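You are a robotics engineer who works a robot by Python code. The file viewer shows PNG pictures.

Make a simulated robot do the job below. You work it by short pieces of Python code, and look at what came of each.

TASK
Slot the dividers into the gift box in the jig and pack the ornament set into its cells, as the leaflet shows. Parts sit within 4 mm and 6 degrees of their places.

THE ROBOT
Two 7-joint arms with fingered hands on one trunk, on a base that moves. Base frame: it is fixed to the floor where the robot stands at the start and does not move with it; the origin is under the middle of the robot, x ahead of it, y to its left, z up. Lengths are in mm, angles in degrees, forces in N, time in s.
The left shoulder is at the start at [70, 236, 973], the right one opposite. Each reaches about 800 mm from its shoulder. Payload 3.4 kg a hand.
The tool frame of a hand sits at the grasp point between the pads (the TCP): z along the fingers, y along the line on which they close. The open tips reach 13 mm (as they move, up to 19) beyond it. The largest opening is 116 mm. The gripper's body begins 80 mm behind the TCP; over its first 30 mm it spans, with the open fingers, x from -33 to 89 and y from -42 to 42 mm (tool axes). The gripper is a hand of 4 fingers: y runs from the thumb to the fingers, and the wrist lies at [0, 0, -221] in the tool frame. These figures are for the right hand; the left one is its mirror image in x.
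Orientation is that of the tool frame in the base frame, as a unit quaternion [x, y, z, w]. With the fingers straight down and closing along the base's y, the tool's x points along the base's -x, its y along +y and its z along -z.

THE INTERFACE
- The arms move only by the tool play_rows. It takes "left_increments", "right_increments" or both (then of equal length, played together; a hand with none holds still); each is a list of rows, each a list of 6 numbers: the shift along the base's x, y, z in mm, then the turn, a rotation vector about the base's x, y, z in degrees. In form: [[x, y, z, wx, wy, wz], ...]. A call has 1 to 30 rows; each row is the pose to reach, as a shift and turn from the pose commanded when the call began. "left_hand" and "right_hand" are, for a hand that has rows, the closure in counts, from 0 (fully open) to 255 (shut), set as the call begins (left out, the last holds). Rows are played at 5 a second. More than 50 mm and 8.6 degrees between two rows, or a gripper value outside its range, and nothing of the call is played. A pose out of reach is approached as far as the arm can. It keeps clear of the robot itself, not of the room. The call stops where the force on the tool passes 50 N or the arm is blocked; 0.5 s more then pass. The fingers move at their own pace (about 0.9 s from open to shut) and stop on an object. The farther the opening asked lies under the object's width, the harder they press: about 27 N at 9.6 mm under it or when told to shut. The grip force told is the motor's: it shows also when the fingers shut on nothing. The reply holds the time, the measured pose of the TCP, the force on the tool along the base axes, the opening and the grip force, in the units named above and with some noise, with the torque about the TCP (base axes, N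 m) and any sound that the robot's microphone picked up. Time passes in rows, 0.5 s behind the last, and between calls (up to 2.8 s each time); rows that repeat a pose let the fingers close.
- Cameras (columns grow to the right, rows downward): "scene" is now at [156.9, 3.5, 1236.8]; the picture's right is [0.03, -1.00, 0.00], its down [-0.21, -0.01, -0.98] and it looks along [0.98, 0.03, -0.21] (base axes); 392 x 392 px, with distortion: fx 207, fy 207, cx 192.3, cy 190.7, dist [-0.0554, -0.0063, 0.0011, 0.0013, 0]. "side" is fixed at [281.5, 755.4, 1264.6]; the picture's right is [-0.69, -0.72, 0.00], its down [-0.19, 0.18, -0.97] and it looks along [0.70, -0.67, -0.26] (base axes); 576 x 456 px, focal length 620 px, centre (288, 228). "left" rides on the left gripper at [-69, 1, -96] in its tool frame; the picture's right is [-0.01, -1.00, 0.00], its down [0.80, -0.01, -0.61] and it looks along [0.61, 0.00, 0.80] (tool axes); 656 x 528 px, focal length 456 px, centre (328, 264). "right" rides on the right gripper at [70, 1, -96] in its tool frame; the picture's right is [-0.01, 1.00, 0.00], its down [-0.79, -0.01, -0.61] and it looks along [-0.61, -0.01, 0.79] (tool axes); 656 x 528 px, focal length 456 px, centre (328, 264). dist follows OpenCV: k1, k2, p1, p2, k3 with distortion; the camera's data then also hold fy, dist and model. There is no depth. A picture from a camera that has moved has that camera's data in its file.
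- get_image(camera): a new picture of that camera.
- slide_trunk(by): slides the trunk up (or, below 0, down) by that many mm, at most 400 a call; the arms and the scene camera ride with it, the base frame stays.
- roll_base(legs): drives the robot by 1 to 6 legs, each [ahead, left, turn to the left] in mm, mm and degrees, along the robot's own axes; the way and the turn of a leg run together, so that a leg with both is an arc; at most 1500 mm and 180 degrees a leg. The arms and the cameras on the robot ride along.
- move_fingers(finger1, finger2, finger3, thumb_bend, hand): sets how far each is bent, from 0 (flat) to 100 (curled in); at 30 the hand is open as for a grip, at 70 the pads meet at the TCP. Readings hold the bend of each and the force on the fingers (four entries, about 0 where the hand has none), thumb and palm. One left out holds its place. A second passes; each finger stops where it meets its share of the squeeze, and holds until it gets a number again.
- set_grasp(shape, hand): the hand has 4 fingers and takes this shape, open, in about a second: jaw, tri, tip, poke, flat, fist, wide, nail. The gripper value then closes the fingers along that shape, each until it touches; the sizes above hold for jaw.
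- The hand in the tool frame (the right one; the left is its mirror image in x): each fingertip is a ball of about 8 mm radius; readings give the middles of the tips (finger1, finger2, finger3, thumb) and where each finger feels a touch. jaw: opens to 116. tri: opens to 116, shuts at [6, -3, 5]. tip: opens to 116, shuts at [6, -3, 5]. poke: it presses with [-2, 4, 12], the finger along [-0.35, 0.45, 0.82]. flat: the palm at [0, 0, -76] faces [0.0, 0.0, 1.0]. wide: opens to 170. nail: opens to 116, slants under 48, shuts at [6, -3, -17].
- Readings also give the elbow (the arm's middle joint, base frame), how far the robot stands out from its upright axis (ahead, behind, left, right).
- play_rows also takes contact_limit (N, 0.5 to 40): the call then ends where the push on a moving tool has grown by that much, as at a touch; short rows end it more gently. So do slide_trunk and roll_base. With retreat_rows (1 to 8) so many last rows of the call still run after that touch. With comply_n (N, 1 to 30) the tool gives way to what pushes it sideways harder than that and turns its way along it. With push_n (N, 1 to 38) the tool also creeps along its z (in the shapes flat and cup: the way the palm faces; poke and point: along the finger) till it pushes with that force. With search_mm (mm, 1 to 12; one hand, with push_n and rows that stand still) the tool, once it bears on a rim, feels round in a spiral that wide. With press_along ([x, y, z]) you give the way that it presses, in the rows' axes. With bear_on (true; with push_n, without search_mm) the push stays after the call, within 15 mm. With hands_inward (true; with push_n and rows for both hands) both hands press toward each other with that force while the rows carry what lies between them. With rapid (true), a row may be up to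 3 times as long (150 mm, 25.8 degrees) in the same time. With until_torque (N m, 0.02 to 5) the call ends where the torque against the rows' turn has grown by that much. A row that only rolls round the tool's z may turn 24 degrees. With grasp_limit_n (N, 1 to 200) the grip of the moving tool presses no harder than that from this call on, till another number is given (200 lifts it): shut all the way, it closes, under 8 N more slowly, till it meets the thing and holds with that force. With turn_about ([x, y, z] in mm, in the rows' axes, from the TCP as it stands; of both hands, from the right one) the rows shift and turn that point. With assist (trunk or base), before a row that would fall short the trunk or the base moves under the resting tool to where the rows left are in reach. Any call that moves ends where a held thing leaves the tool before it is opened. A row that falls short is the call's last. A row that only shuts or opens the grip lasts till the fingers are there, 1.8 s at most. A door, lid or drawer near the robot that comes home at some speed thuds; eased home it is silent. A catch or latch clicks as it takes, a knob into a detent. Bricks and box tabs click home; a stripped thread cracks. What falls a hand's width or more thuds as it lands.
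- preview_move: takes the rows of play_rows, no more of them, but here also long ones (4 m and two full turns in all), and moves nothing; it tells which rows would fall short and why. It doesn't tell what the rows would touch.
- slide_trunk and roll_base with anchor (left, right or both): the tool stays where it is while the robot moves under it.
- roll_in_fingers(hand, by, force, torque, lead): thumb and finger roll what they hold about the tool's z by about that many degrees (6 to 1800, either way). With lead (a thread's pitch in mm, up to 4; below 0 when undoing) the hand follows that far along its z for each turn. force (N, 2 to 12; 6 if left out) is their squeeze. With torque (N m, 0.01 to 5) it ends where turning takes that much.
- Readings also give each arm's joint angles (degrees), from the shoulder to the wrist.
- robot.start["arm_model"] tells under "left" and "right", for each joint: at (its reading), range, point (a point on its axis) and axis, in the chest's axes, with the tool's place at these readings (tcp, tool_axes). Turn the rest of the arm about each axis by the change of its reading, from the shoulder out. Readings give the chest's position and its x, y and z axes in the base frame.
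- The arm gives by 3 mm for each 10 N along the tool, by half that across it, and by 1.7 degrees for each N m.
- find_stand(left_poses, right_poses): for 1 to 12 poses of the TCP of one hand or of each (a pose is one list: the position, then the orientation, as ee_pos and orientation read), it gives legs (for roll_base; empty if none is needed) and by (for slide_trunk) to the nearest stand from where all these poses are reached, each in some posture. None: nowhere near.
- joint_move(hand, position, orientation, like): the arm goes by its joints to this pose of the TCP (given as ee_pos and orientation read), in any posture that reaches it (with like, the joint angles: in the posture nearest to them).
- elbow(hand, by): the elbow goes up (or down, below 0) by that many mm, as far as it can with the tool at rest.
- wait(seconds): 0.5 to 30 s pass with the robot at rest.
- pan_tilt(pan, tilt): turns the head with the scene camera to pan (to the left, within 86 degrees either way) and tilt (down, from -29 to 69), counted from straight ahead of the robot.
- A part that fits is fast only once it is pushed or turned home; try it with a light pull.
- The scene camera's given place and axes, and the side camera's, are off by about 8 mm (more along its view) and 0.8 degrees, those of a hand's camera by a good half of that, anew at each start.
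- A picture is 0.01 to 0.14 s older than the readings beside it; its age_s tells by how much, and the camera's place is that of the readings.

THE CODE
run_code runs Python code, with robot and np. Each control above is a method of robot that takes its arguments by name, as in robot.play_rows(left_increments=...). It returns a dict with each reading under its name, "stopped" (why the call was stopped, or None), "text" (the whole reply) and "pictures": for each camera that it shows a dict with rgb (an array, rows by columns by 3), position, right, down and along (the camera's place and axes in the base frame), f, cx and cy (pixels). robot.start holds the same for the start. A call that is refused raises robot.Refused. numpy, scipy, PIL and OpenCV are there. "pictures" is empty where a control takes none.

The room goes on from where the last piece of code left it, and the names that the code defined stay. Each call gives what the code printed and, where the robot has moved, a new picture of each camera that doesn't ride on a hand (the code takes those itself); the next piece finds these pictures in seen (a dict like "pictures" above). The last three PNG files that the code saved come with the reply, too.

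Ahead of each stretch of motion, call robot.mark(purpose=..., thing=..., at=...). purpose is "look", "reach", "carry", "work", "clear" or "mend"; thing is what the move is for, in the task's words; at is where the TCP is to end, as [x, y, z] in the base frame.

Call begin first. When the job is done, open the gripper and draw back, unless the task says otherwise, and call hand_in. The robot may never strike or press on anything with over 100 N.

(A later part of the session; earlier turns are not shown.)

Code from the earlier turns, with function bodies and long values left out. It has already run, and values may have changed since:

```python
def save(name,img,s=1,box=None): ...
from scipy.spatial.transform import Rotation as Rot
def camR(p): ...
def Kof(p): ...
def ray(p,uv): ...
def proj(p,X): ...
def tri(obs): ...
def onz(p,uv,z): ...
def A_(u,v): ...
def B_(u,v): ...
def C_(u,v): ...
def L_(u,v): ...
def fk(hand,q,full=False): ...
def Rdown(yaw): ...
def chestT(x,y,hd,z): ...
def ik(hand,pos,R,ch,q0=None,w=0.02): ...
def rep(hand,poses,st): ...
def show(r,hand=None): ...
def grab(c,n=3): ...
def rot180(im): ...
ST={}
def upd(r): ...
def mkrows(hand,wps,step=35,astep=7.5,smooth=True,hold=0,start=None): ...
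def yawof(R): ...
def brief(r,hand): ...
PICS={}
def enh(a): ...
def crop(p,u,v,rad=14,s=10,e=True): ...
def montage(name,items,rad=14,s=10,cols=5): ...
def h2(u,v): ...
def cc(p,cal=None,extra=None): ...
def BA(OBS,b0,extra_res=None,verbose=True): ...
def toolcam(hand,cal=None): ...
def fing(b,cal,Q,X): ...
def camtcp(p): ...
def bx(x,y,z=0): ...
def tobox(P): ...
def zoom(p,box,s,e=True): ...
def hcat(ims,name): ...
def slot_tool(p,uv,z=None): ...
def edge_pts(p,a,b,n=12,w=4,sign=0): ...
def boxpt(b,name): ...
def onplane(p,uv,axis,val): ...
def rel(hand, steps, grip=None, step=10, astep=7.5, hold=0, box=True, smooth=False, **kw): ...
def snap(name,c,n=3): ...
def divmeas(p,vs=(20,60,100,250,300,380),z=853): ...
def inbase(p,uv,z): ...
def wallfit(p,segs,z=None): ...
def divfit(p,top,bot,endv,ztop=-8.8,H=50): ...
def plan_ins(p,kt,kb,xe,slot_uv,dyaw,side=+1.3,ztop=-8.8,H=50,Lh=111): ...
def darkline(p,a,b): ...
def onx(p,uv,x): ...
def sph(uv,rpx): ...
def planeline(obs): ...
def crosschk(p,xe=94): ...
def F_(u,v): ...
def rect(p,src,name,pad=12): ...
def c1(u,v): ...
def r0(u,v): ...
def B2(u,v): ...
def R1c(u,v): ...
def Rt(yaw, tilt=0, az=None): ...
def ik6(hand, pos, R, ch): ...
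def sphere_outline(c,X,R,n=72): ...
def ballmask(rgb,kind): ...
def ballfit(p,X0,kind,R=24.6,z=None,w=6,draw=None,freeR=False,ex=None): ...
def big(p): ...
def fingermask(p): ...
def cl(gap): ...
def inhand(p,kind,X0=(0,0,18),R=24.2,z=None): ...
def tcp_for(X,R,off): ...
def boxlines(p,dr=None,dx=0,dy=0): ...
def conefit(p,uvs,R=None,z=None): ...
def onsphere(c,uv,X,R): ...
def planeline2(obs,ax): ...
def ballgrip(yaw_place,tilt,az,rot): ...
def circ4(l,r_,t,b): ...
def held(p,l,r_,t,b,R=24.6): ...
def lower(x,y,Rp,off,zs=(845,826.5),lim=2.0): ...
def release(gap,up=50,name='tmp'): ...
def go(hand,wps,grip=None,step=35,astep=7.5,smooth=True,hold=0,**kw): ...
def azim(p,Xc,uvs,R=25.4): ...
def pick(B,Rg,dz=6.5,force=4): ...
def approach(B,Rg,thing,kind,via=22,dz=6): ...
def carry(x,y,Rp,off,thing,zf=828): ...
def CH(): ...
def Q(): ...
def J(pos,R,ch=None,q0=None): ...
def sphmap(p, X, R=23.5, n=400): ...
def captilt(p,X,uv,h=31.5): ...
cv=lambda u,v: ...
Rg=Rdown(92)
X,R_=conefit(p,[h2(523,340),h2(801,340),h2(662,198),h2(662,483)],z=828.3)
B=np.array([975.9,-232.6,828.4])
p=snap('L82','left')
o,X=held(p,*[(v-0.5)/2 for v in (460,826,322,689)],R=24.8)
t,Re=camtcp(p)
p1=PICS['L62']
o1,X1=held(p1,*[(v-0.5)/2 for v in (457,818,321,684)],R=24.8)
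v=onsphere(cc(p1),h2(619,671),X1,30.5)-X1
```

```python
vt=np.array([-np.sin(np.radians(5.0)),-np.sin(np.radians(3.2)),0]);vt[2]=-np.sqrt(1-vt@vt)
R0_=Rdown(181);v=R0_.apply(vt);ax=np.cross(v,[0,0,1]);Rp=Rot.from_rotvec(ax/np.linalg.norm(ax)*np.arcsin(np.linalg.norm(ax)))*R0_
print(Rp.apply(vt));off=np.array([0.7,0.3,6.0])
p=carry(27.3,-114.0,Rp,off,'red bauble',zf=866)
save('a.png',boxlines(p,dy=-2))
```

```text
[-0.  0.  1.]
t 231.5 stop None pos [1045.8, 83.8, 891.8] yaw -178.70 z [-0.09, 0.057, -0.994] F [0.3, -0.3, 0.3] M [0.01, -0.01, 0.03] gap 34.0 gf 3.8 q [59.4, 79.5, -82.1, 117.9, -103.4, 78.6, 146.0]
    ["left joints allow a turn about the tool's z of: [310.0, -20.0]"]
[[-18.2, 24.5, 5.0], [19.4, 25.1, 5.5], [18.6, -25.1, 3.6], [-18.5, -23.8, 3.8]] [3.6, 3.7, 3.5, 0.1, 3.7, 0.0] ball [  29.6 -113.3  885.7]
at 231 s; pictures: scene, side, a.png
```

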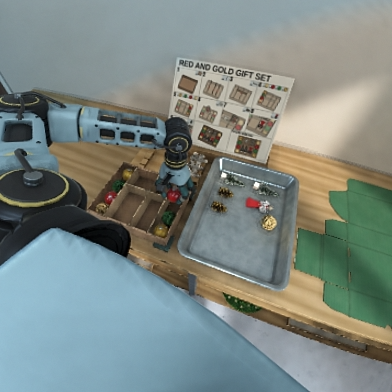

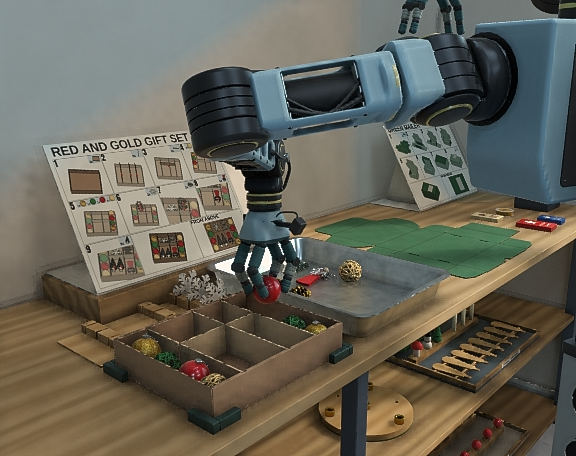

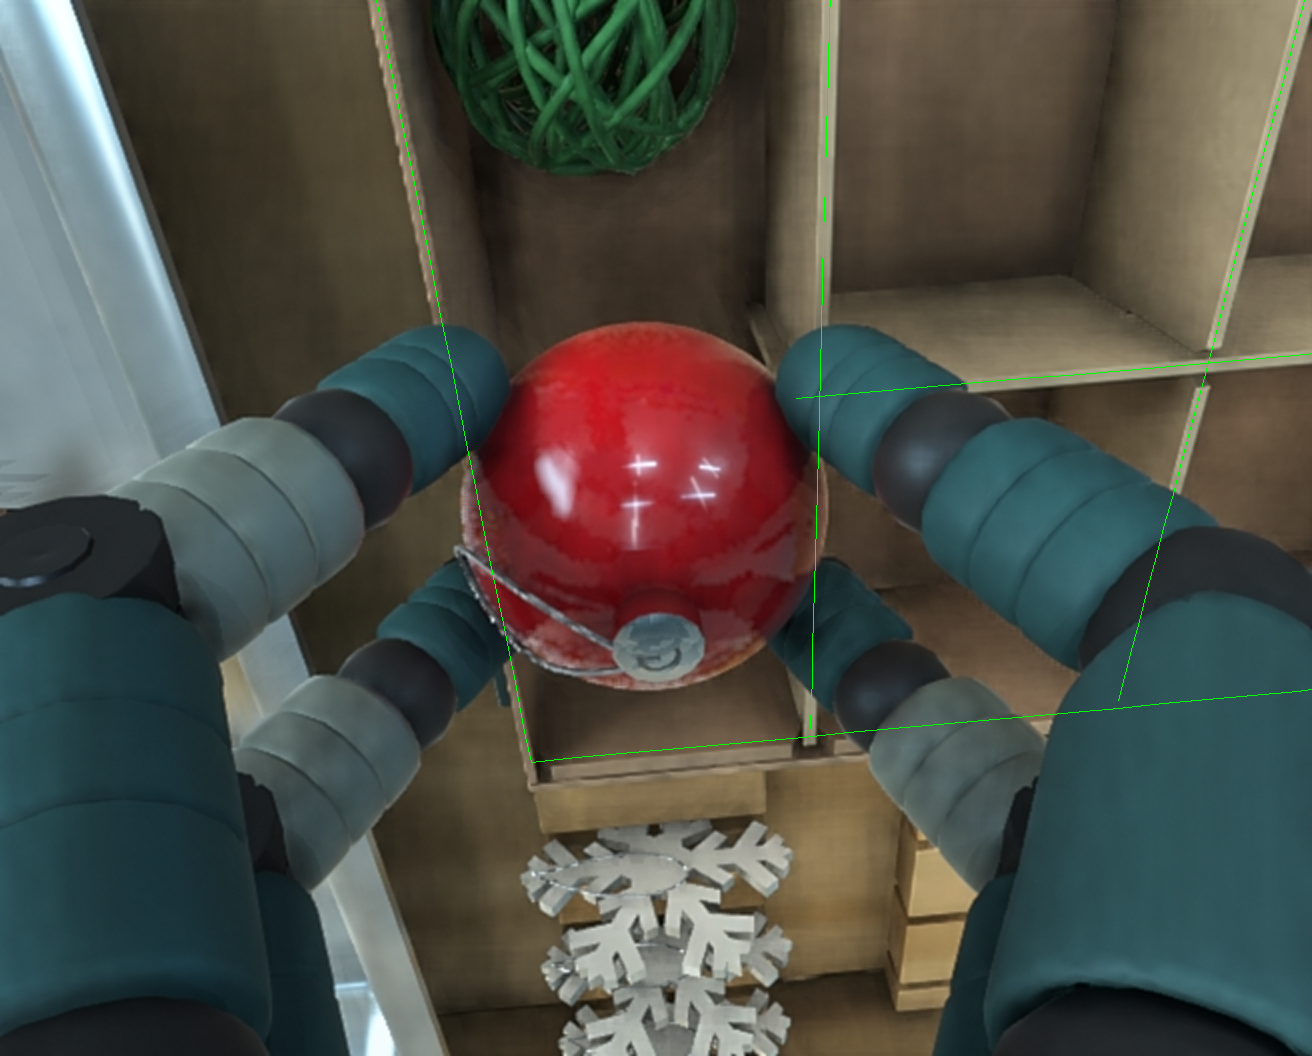

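```python
r=rel('left',[(-1.8,-0.7,-8),(-1.8,-0.7,-19.5)],step=8,contact_limit=2)
p=snap('L83','left');o,X=held(p,*[(v-0.5)/2 for v in (461,827,322,690)],R=24.8);print(o,tobox(X),captilt(p,X,(658,647),30.5))
save('a.png',boxlines(p,dy=-2))
```

```text
t 233.2 stop stopped in row 3 (left hand): the force on the tool changed by as much as was asked; the commanded pose now lies on the row's line, as far along as the tool got pos [1041.0, 83.3, 872.8] yaw -178.83 z [-0.086, 0.055, -0.995] F [0.3, 1.2, -0.6] M [-0.01, 0.01, -0.02] gap 34.0 gf 4.1 q [57.4, 78.6, -83.3, 117.1, -105.6, 76.1, 146.8]
    ["left joints allow a turn about the tool's z of: [320.0, -20.0]", "stopped in row 3 (left hand): the force on the tool changed by as much as was asked; the commanded pose now lies on the row's line, as far along as the tool got"]
   box [  24.6 -113.3  872.8]
[0.9 0.1 5.8] [  24.9 -113.4  866.9] [-0.5  0.1]
at 233 s; pictures: scene, side, a.png
```

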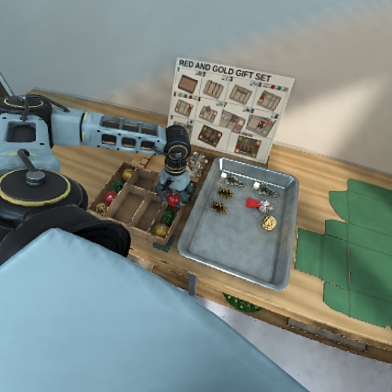

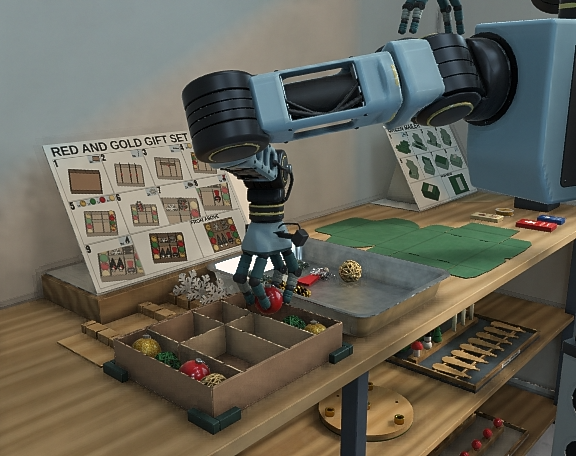

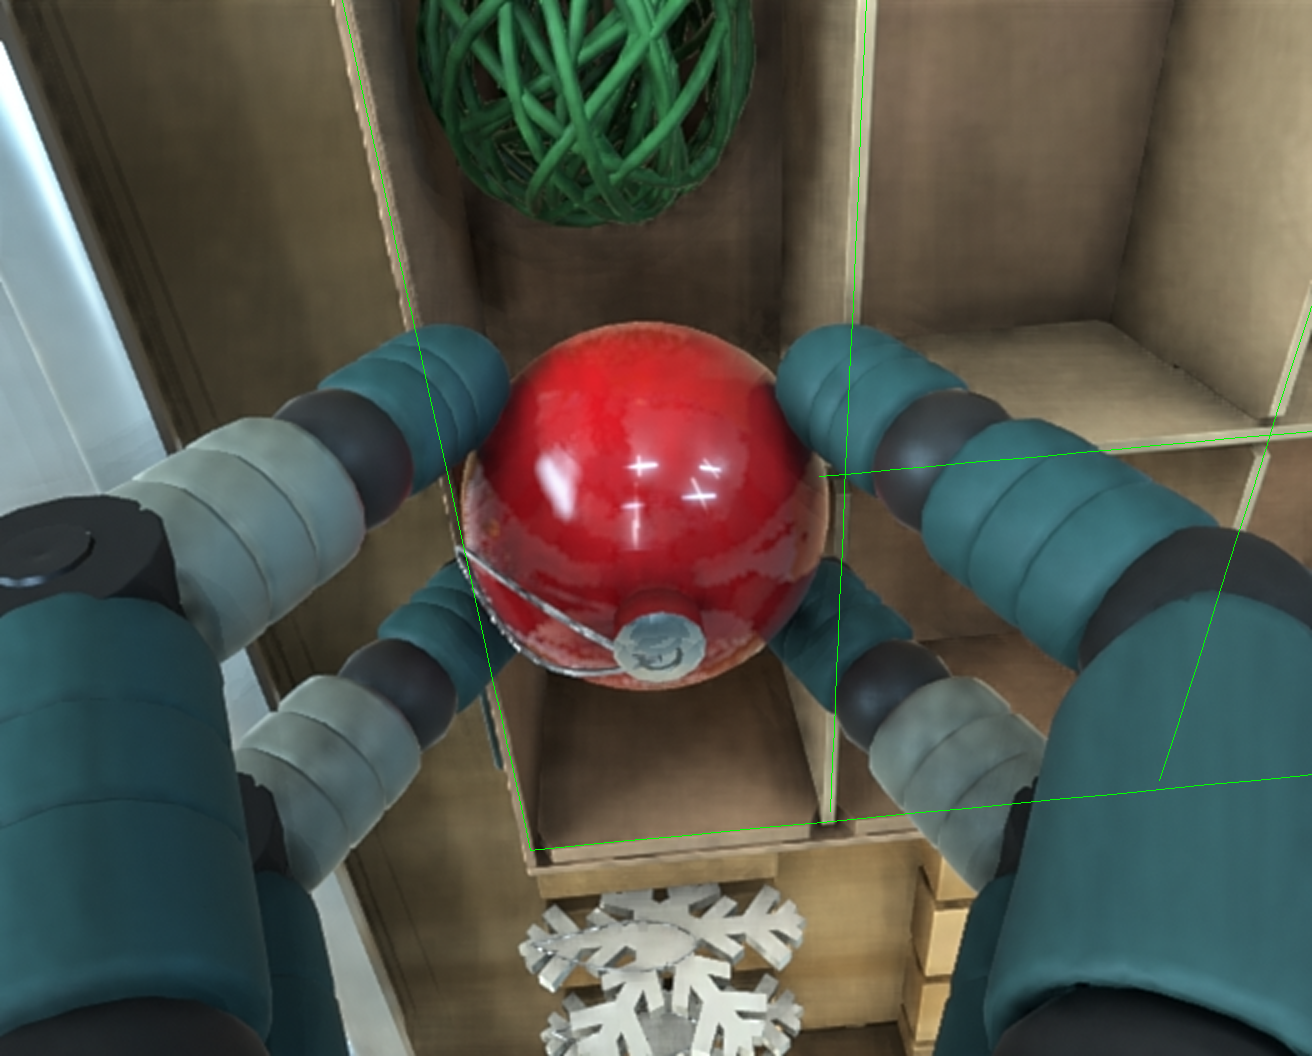

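```python
r=rel('left',[(2.6,-0.8,0.6)],step=1.5,hold=1)
p=snap('L84','left');o,X=held(p,*[(v-0.5)/2 for v in (461,827,322,690)],R=24.8);print(o,tobox(X))
save('a.png',boxlines(p,dy=-2))
```

```text
t 234.9 stop None pos [1042.8, 82.6, 873.8] yaw -178.82 z [-0.088, 0.057, -0.994] F [0.3, 0.1, 0.1] M [0.0, 0.01, -0.03] gap 34.0 gf 4.3 q [57.6, 78.3, -83.1, 116.9, -105.5, 76.5, 146.8]
    ["left joints allow a turn about the tool's z of: [320.0, -20.0]"]
   box [  26.4 -114.1  873.8]
[0.9 0.1 5.8] [  27.1 -114.5  868.5]
at 235 s; pictures: scene, side, a.png
```

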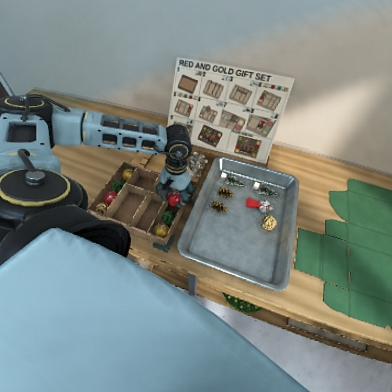

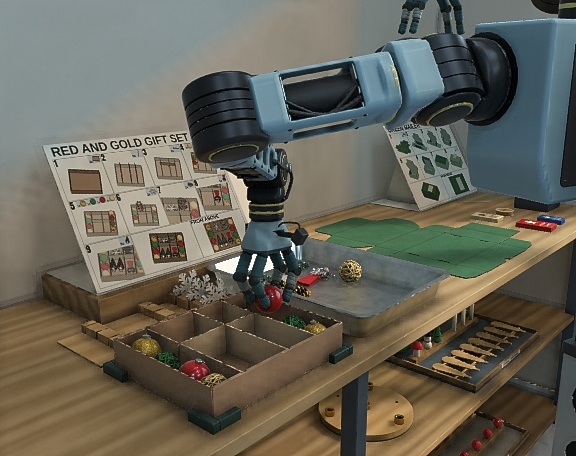

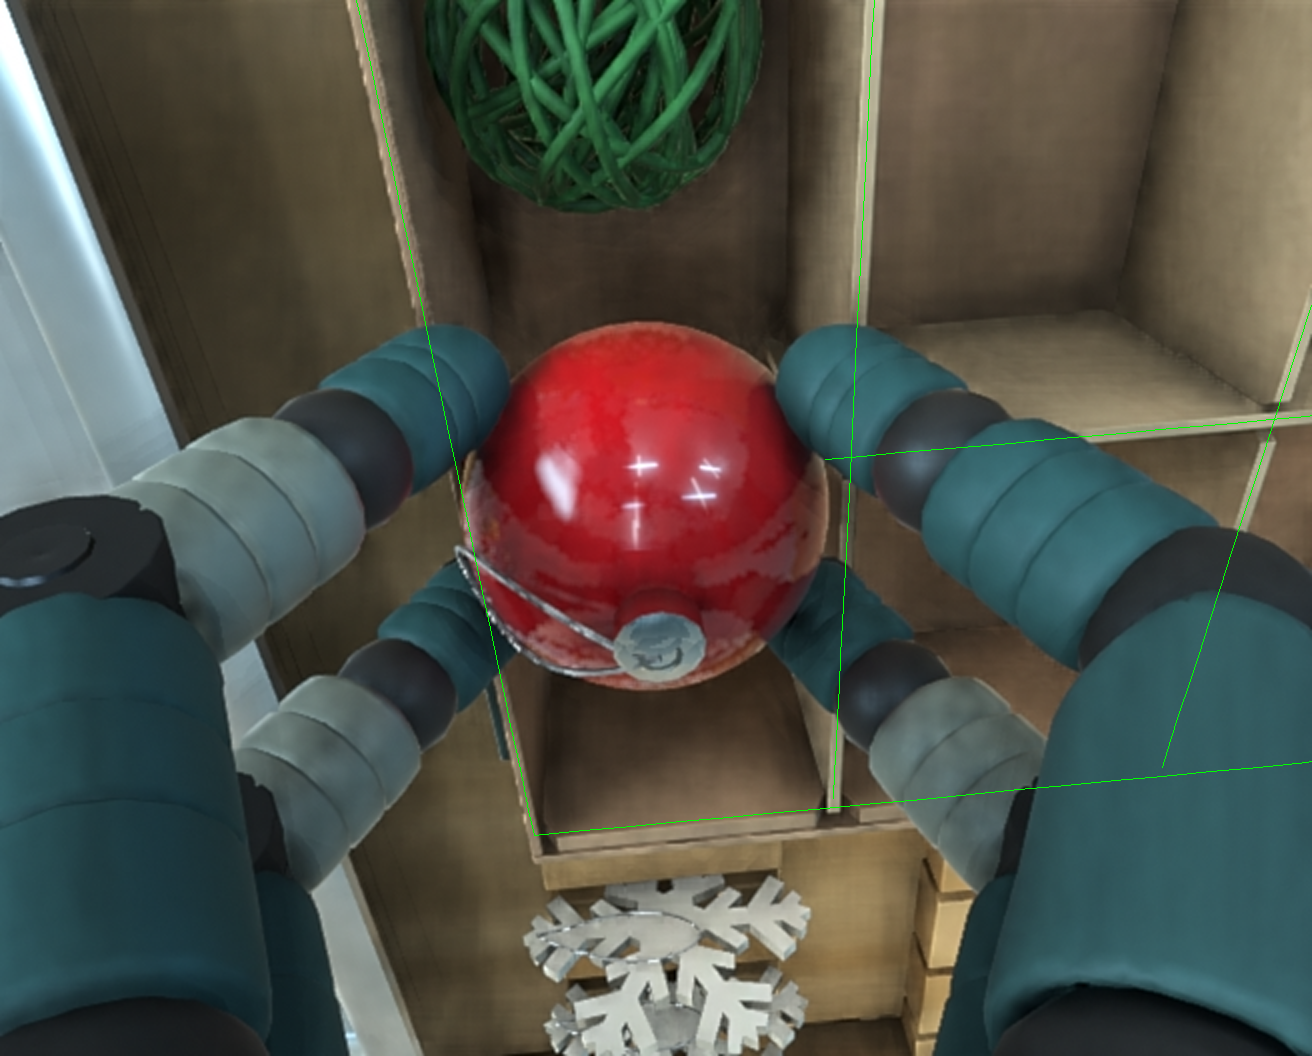

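```python
robot.mark(purpose='clear',thing='red bauble',at=list(ST['left'][0]+[0,0,12]))
r=rel('left',[(0,0,0)],grip=cl(47),hold=2)
p=snap('L85','left');dr=boxlines(p,dy=-2)
Xr,Rr,_=ballfit(p,bx(27,-114,828),'red',z=828,R=24.6,draw=dr,w=4);print(tobox(Xr),Rr);save('a.png',dr)
```

```text
t 236.3 stop None pos [1042.8, 82.5, 873.8] yaw -178.82 z [-0.088, 0.057, -0.994] F [0.7, -0.4, 0.3] M [0.0, -0.01, -0.01] gap 47.3 gf 0.1 q [57.6, 78.2, -83.1, 116.9, -105.4, 76.5, 146.8]
    ["left joints allow a turn about the tool's z of: [320.0, -20.0]"]
   box [  26.4 -114.2  873.8]
[  25.6 -113.6  828. ] 24.6
at 236 s; pictures: scene, side, a.png
```

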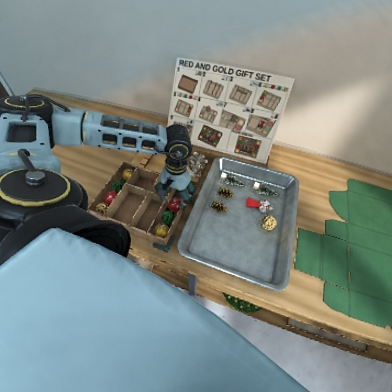

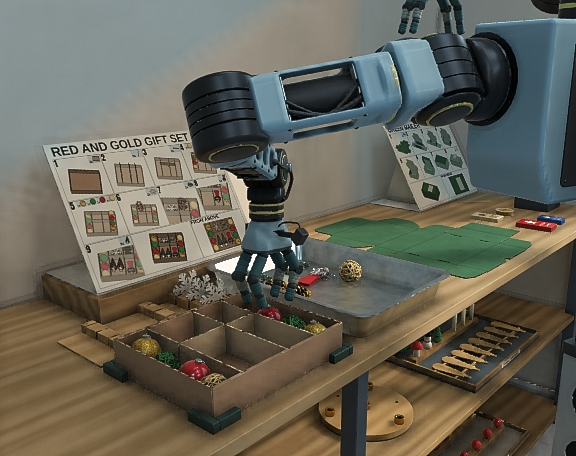

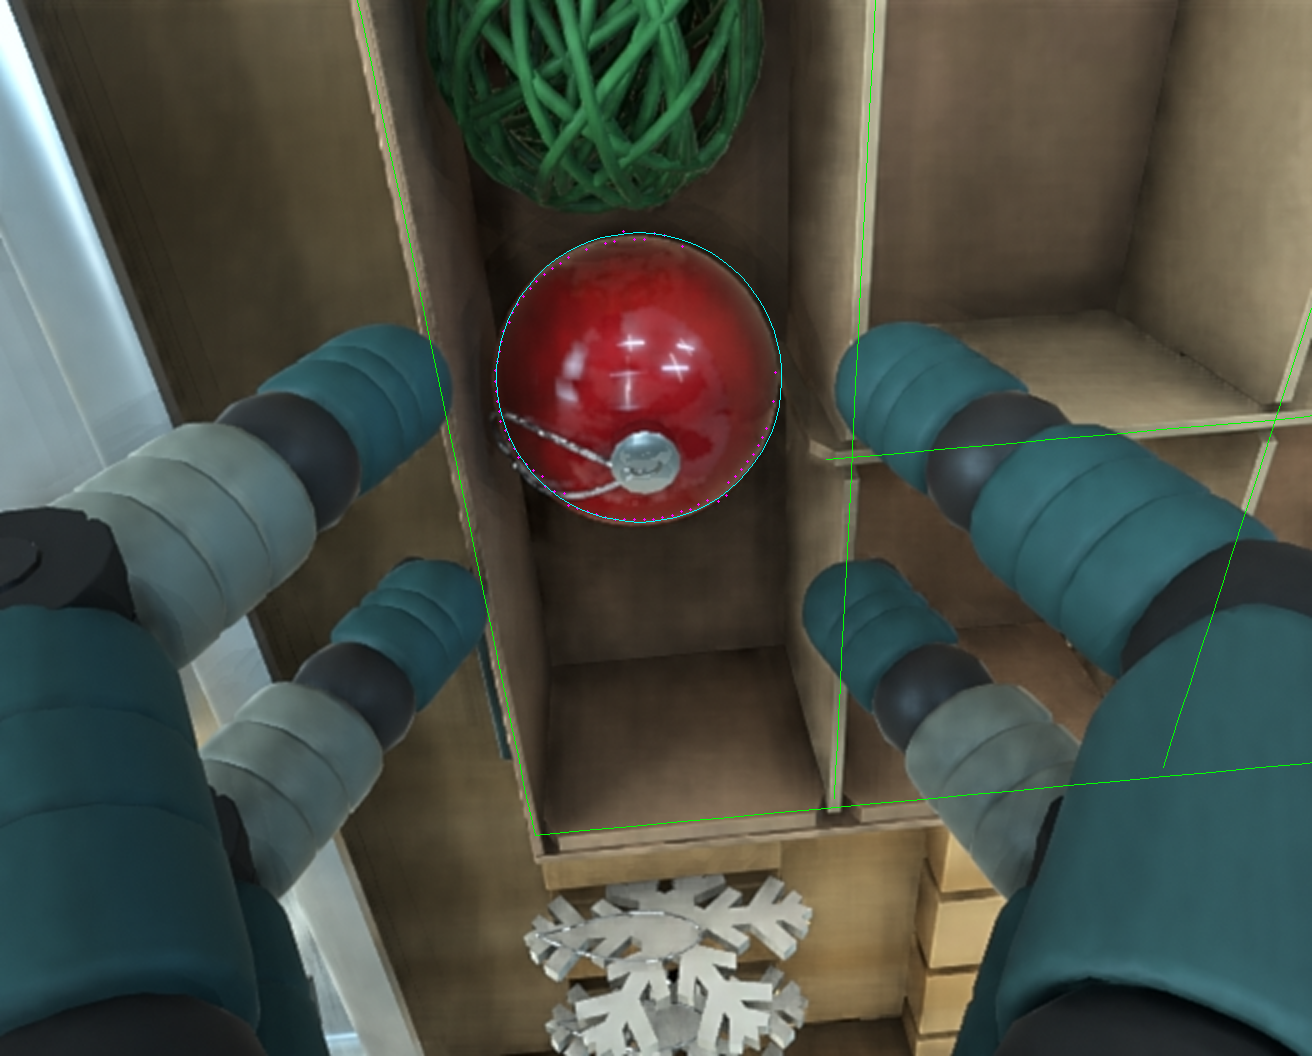

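```python
X,R_=conefit(p,[h2(496,378),h2(781,378),h2(637,235),h2(637,525)],z=828);print(tobox(X),R_,captilt(p,X,(645,461),30.5))
B=np.array([1116.4,-223.1,826.5]);Rg=Rdown(176)
p,Xg=approach(B,Rg,'straw ball','gold');save('b.png',big(p))
```

```text
[  26.1 -113.7  828. ] 24.673694297771487 [-1.7 -0.6]
t 239.2 stop None pos [1115.6, -225.1, 884.2] yaw 176.10 z [-0.002, 0.002, -1.0] F [0.7, -0.4, 0.1] M [0.03, 0.0, -0.03] gap 43.8 gf 0.0 q [66.7, 19.6, -82.0, 77.4, -111.4, 85.1, 158.4]
    ["left joints allow a turn about the tool's z of: [330.0, -40.0]"]
[1117.8 -223.5  826.5] 24.444707282950134
at 239 s; pictures: scene, side, a.png, b.png
```

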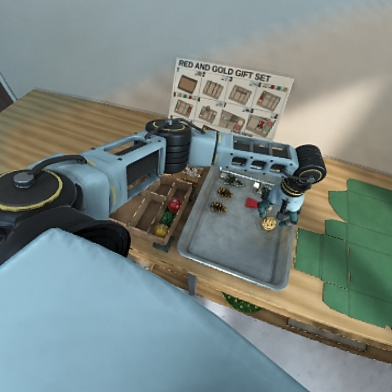

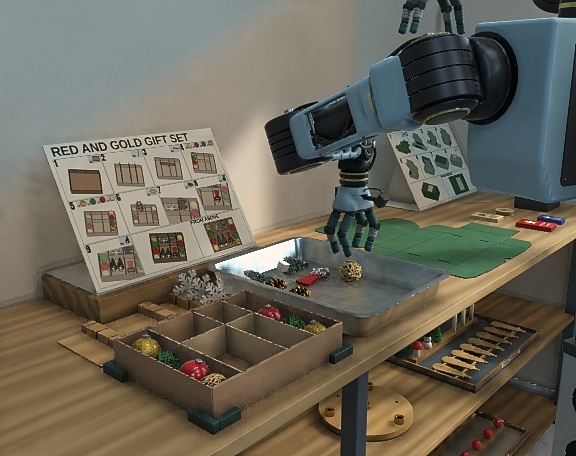

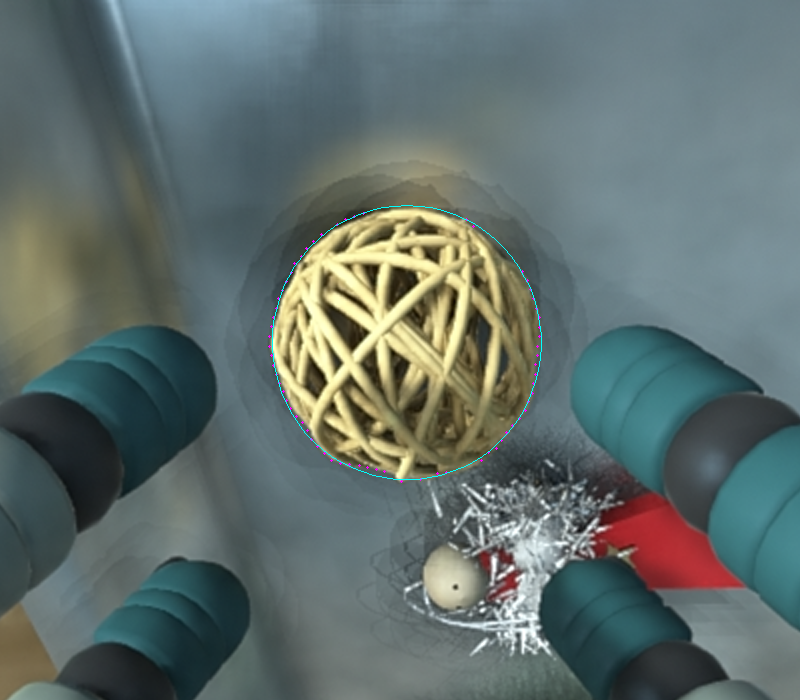

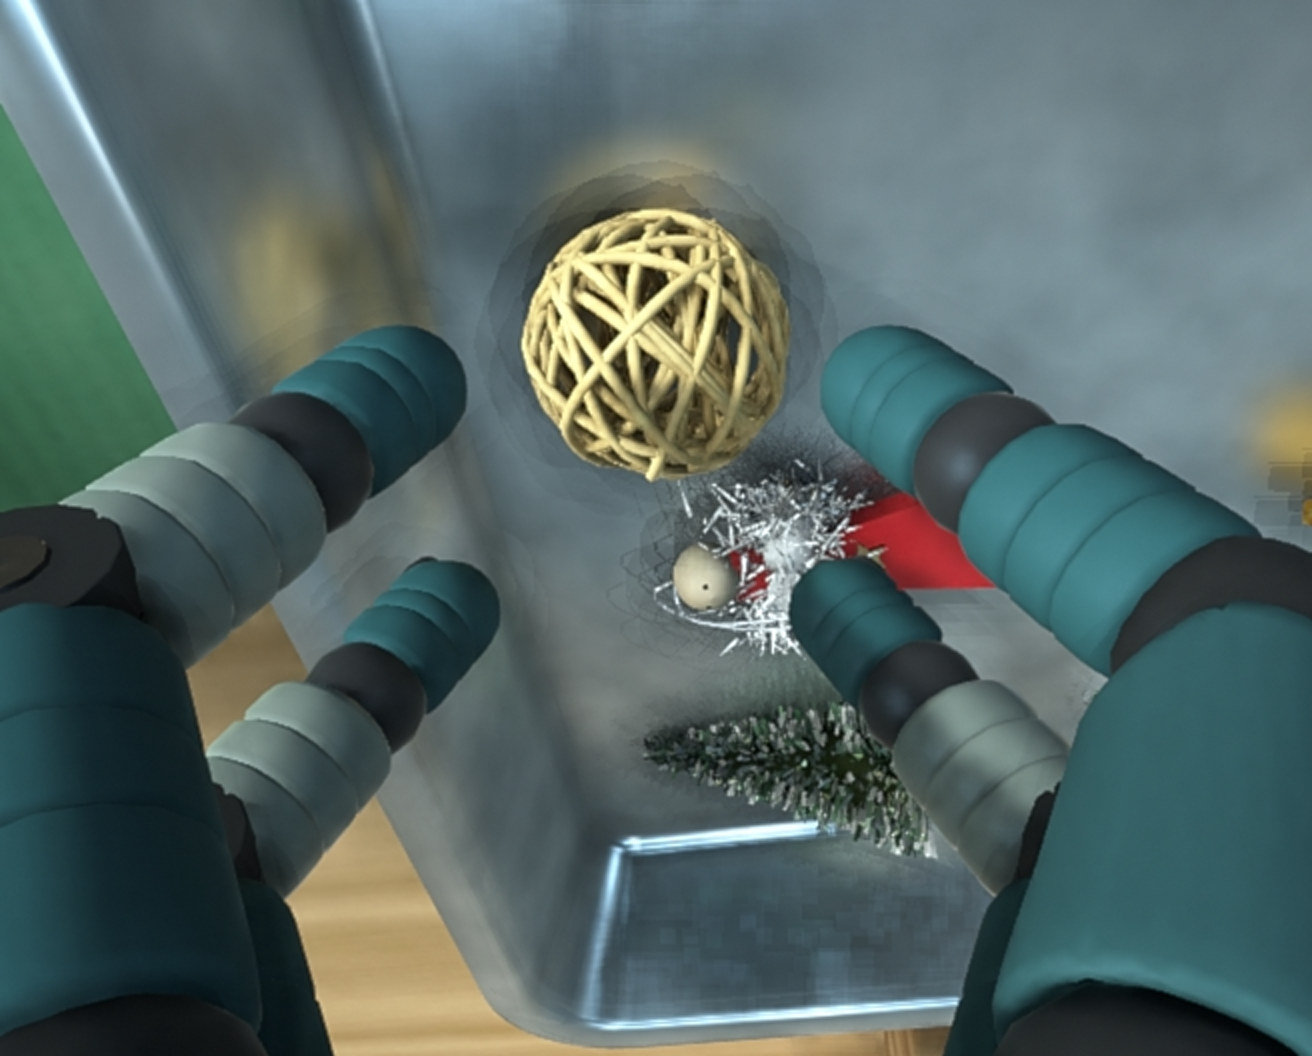

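```python
PICS['ratapp']=p
B=np.array([1117.3,-224.0,826.5])
r=pick(B,Rg,dz=7.7,force=4)
p=snap('L86','left');o,X,res=inhand(p,'gold',X0=(0,0,6),R=24.3);print(o,X,res)
```

```text
t 240.6 stop None pos [1116.0, -223.0, 832.9] yaw 176.10 z [0.0, -0.0, -1.0] F [-0.6, -0.5, 0.0] M [-0.02, 0.0, 0.0] gap 43.8 gf 0.1 q [62.6, 17.5, -84.2, 71.5, -114.1, 79.3, 156.2]
    ["left joints allow a turn about the tool's z of: [330.0, -20.0]"]
t 241.7 stop None pos [1116.0, -223.0, 832.8] yaw 176.10 z [0.0, -0.0, -1.0] F [-0.4, -0.1, 0.0] M [-0.02, -0.01, -0.03] gap 33.1 gf 4.1 q [62.6, 17.5, -84.2, 71.5, -114.2, 79.3, 156.3]
    ["left joints allow a turn about the tool's z of: [330.0, -20.0]"]
   box [  72.5 -425.   832.8]
[[-18.4, 23.8, 4.9], [19.0, 23.5, 3.6], [18.9, -22.4, 4.0], [-18.2, -23.8, 3.5]] [3.6, 2.9, 3.6, 0.1, 2.6, 0.0]
[0.3 1.  6.1] [1115.7 -224.9  827.1] 0.2435857077120538
at 242 s; pictures: scene, side, ih.png
```

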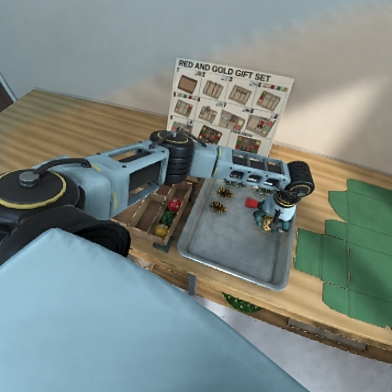

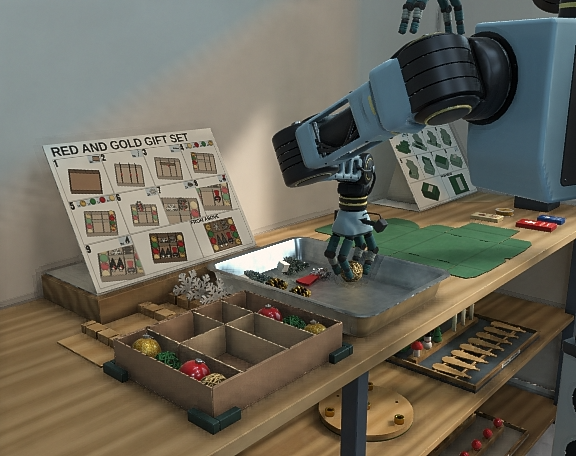

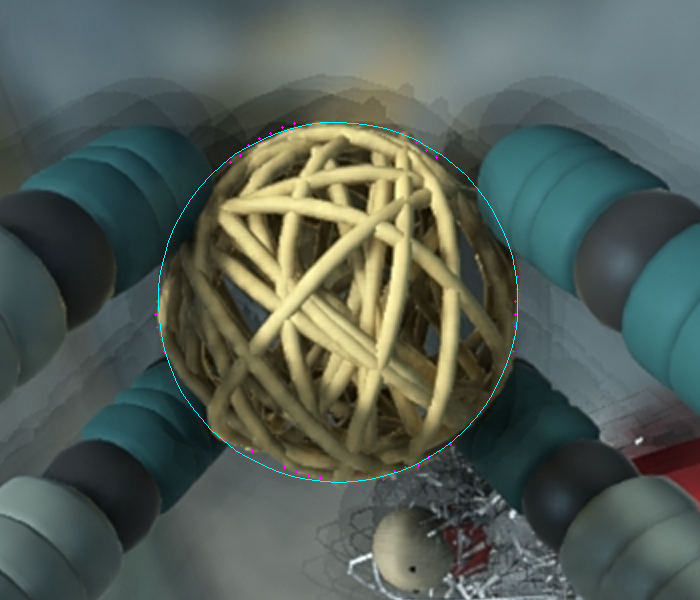

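```python
off=np.array([0.3,0.8,6.0]);Rp=Rdown(185)
p=carry(81,-113.3,Rp,off,'straw ball',zf=863)
o,X,res=inhand(p,'gold',X0=(0,0,6),R=24.3);print(o,tobox(X),res)
save('a.png',boxlines(p,dy=-2))
```

```text
t 245.1 stop None pos [1100.1, 92.3, 890.2] yaw -175.30 z [0.004, 0.002, -1.0] F [-0.4, 0.6, -0.5] M [0.0, 0.01, 0.04] gap 33.1 gf 3.6 q [56.8, 77.5, -77.4, 109.5, -104.0, 73.5, 143.1]
    ["left joints allow a turn about the tool's z of: [310.0, -30.0]"]
[[-19.6, 24.6, 4.5], [19.0, 23.5, 3.6], [18.9, -22.4, 4.0], [-18.2, -23.8, 3.5]] [3.7, 2.9, 3.5, 0.0, 2.5, 0.0] ball [  84.4 -111.4  884. ]
[-0.5 -0.   6. ] [  83.6 -110.5  884. ] 0.1814473262185814
at 245 s; pictures: scene, side, ih.png, a.png
```

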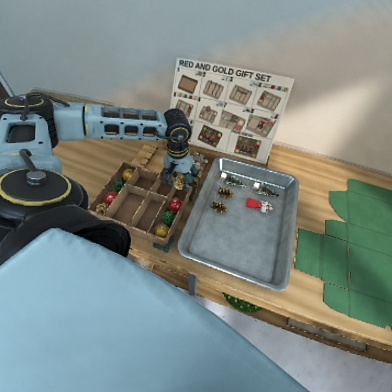

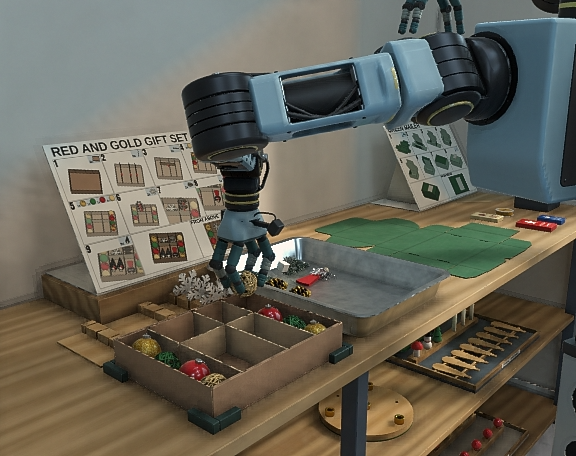

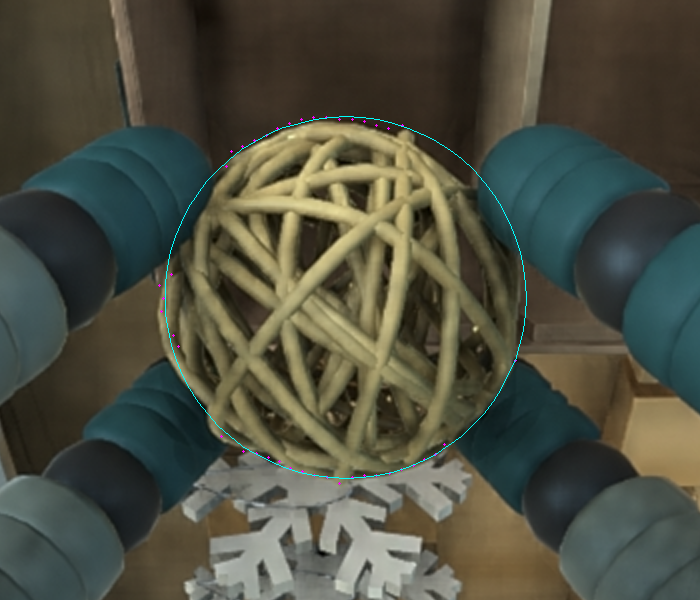

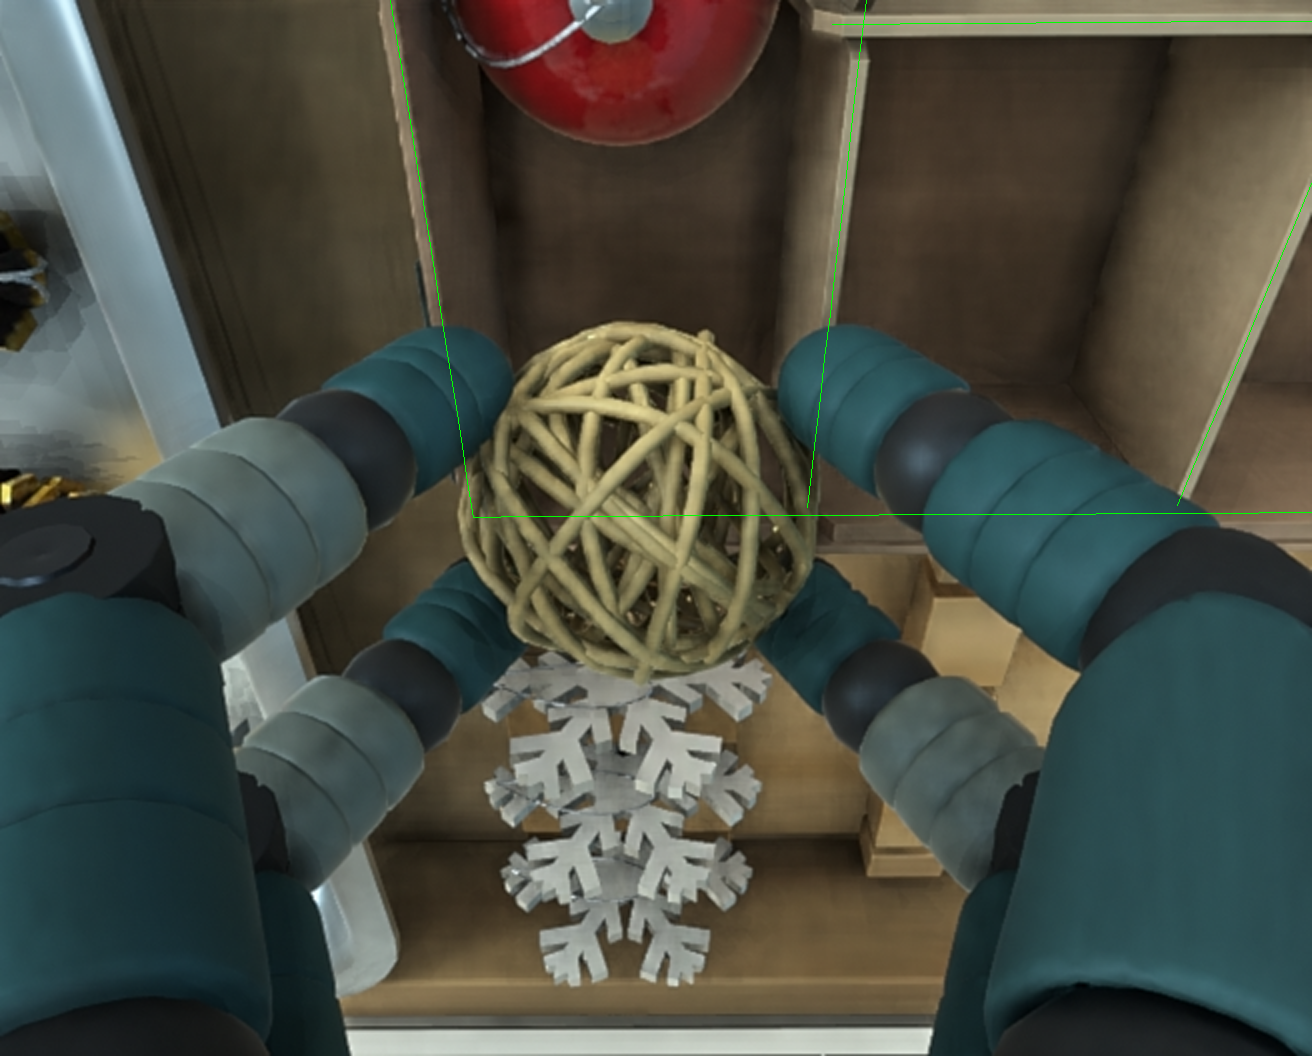

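```python
PICS['flk1']=p
r=rel('left',[(-2.4,-1.6,-9),(-2.4,-1.6,-20.5)],step=8,contact_limit=2)
p=snap('L87','left');print(tobox(ST['left'][0]+ST['left'][1].apply(off)))
save('a.png',boxlines(p,dy=-2))
```

```text
t 246.6 stop None pos [1096.6, 88.8, 868.9] yaw -175.30 z [0.004, 0.002, -1.0] F [-0.4, 1.1, 0.0] M [-0.01, 0.0, 0.01] gap 33.1 gf 3.7 q [54.8, 75.7, -78.5, 107.9, -106.0, 71.1, 143.8]
    ["left joints allow a turn about the tool's z of: [310.0, -30.0]"]
   box [  80.5 -112.7  868.9]
[  81.7 -113.7  862.6]
at 247 s; pictures: scene, side, a.png
```

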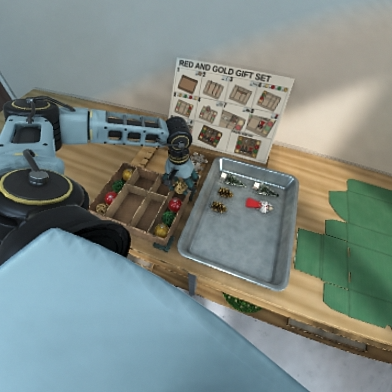

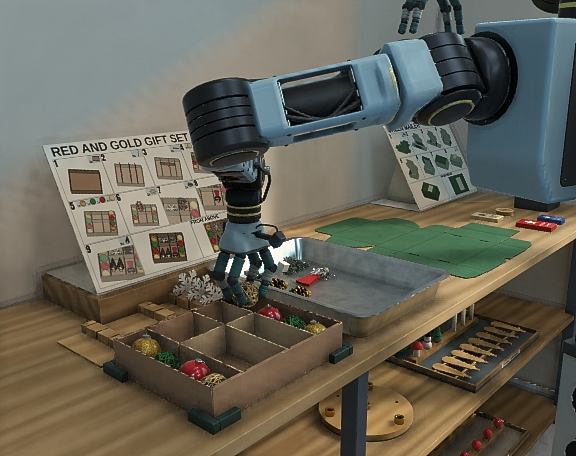

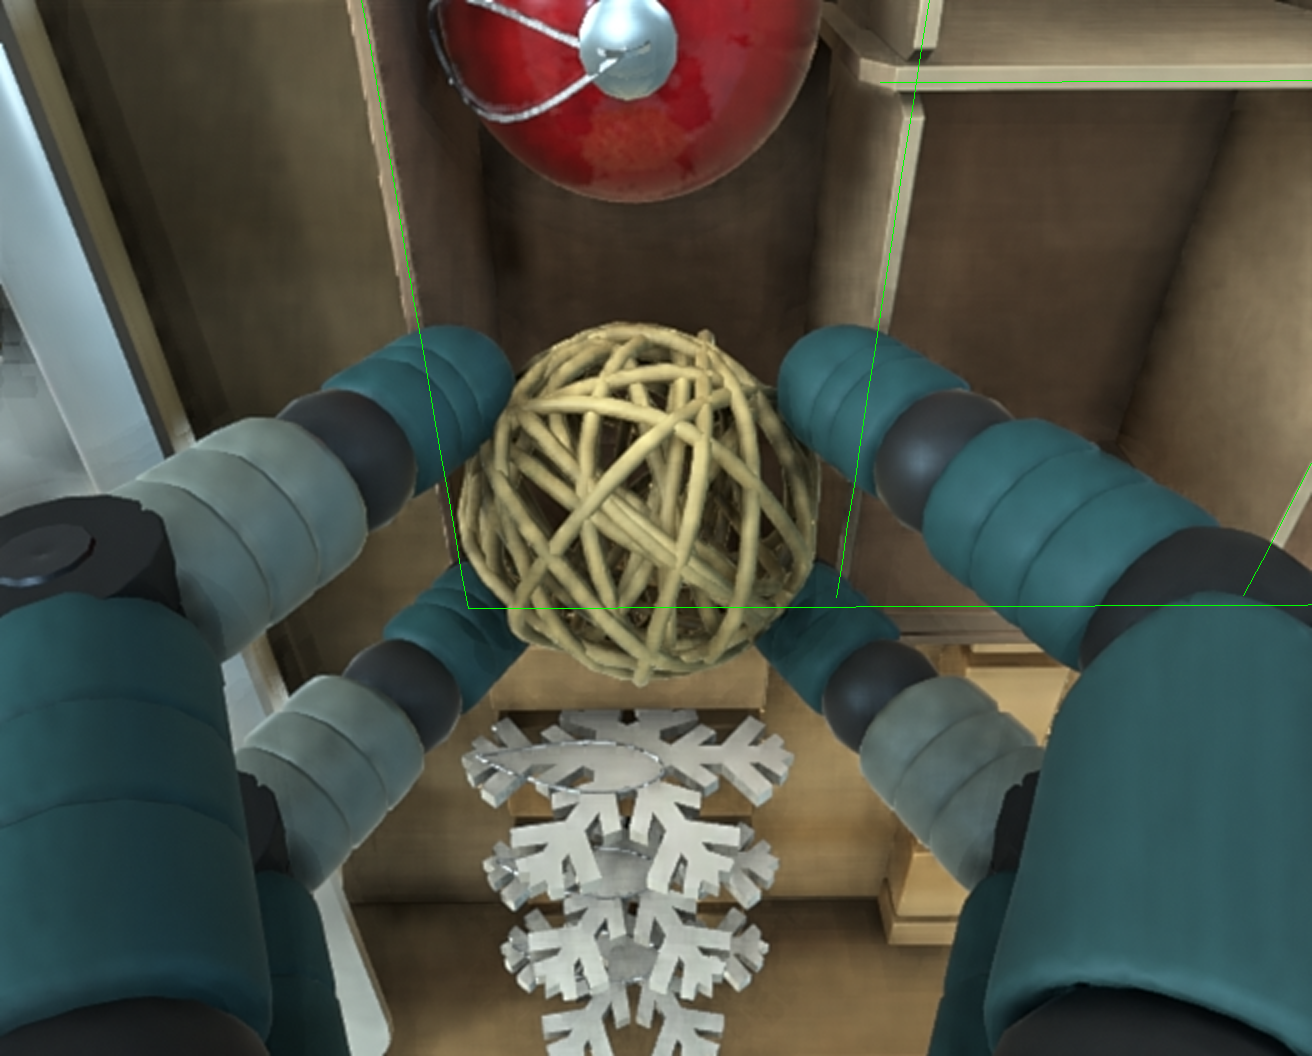

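```python
robot.mark(purpose='clear',thing='straw ball',at=list(ST['left'][0]+[0,0,12]))
r=rel('left',[(0,0,0)],grip=cl(46),hold=2)
p=snap('L88','left');dr=boxlines(p,dy=-2)
Xr,Rr,_=ballfit(p,bx(81,-114,827.6),'gold',z=827.6,R=24.3,draw=dr,w=4);print(tobox(Xr),Rr);save('a.png',dr)
```

```text
t 248.5 stop None pos [1097.7, 91.4, 869.1] yaw -175.19 z [0.002, 0.004, -1.0] F [-0.7, 5.9, 3.1] M [-0.01, 0.02, -0.02] gap 46.8 gf 0.1 q [54.9, 75.9, -78.5, 107.9, -106.0, 71.2, 143.8]
    ["left joints allow a turn about the tool's z of: [310.0, -30.0]"]
   box [  81.8 -110.2  869.1]
[  79.8 -115.1  827.6] 24.3
at 251 s; pictures: scene, side, a.png
```

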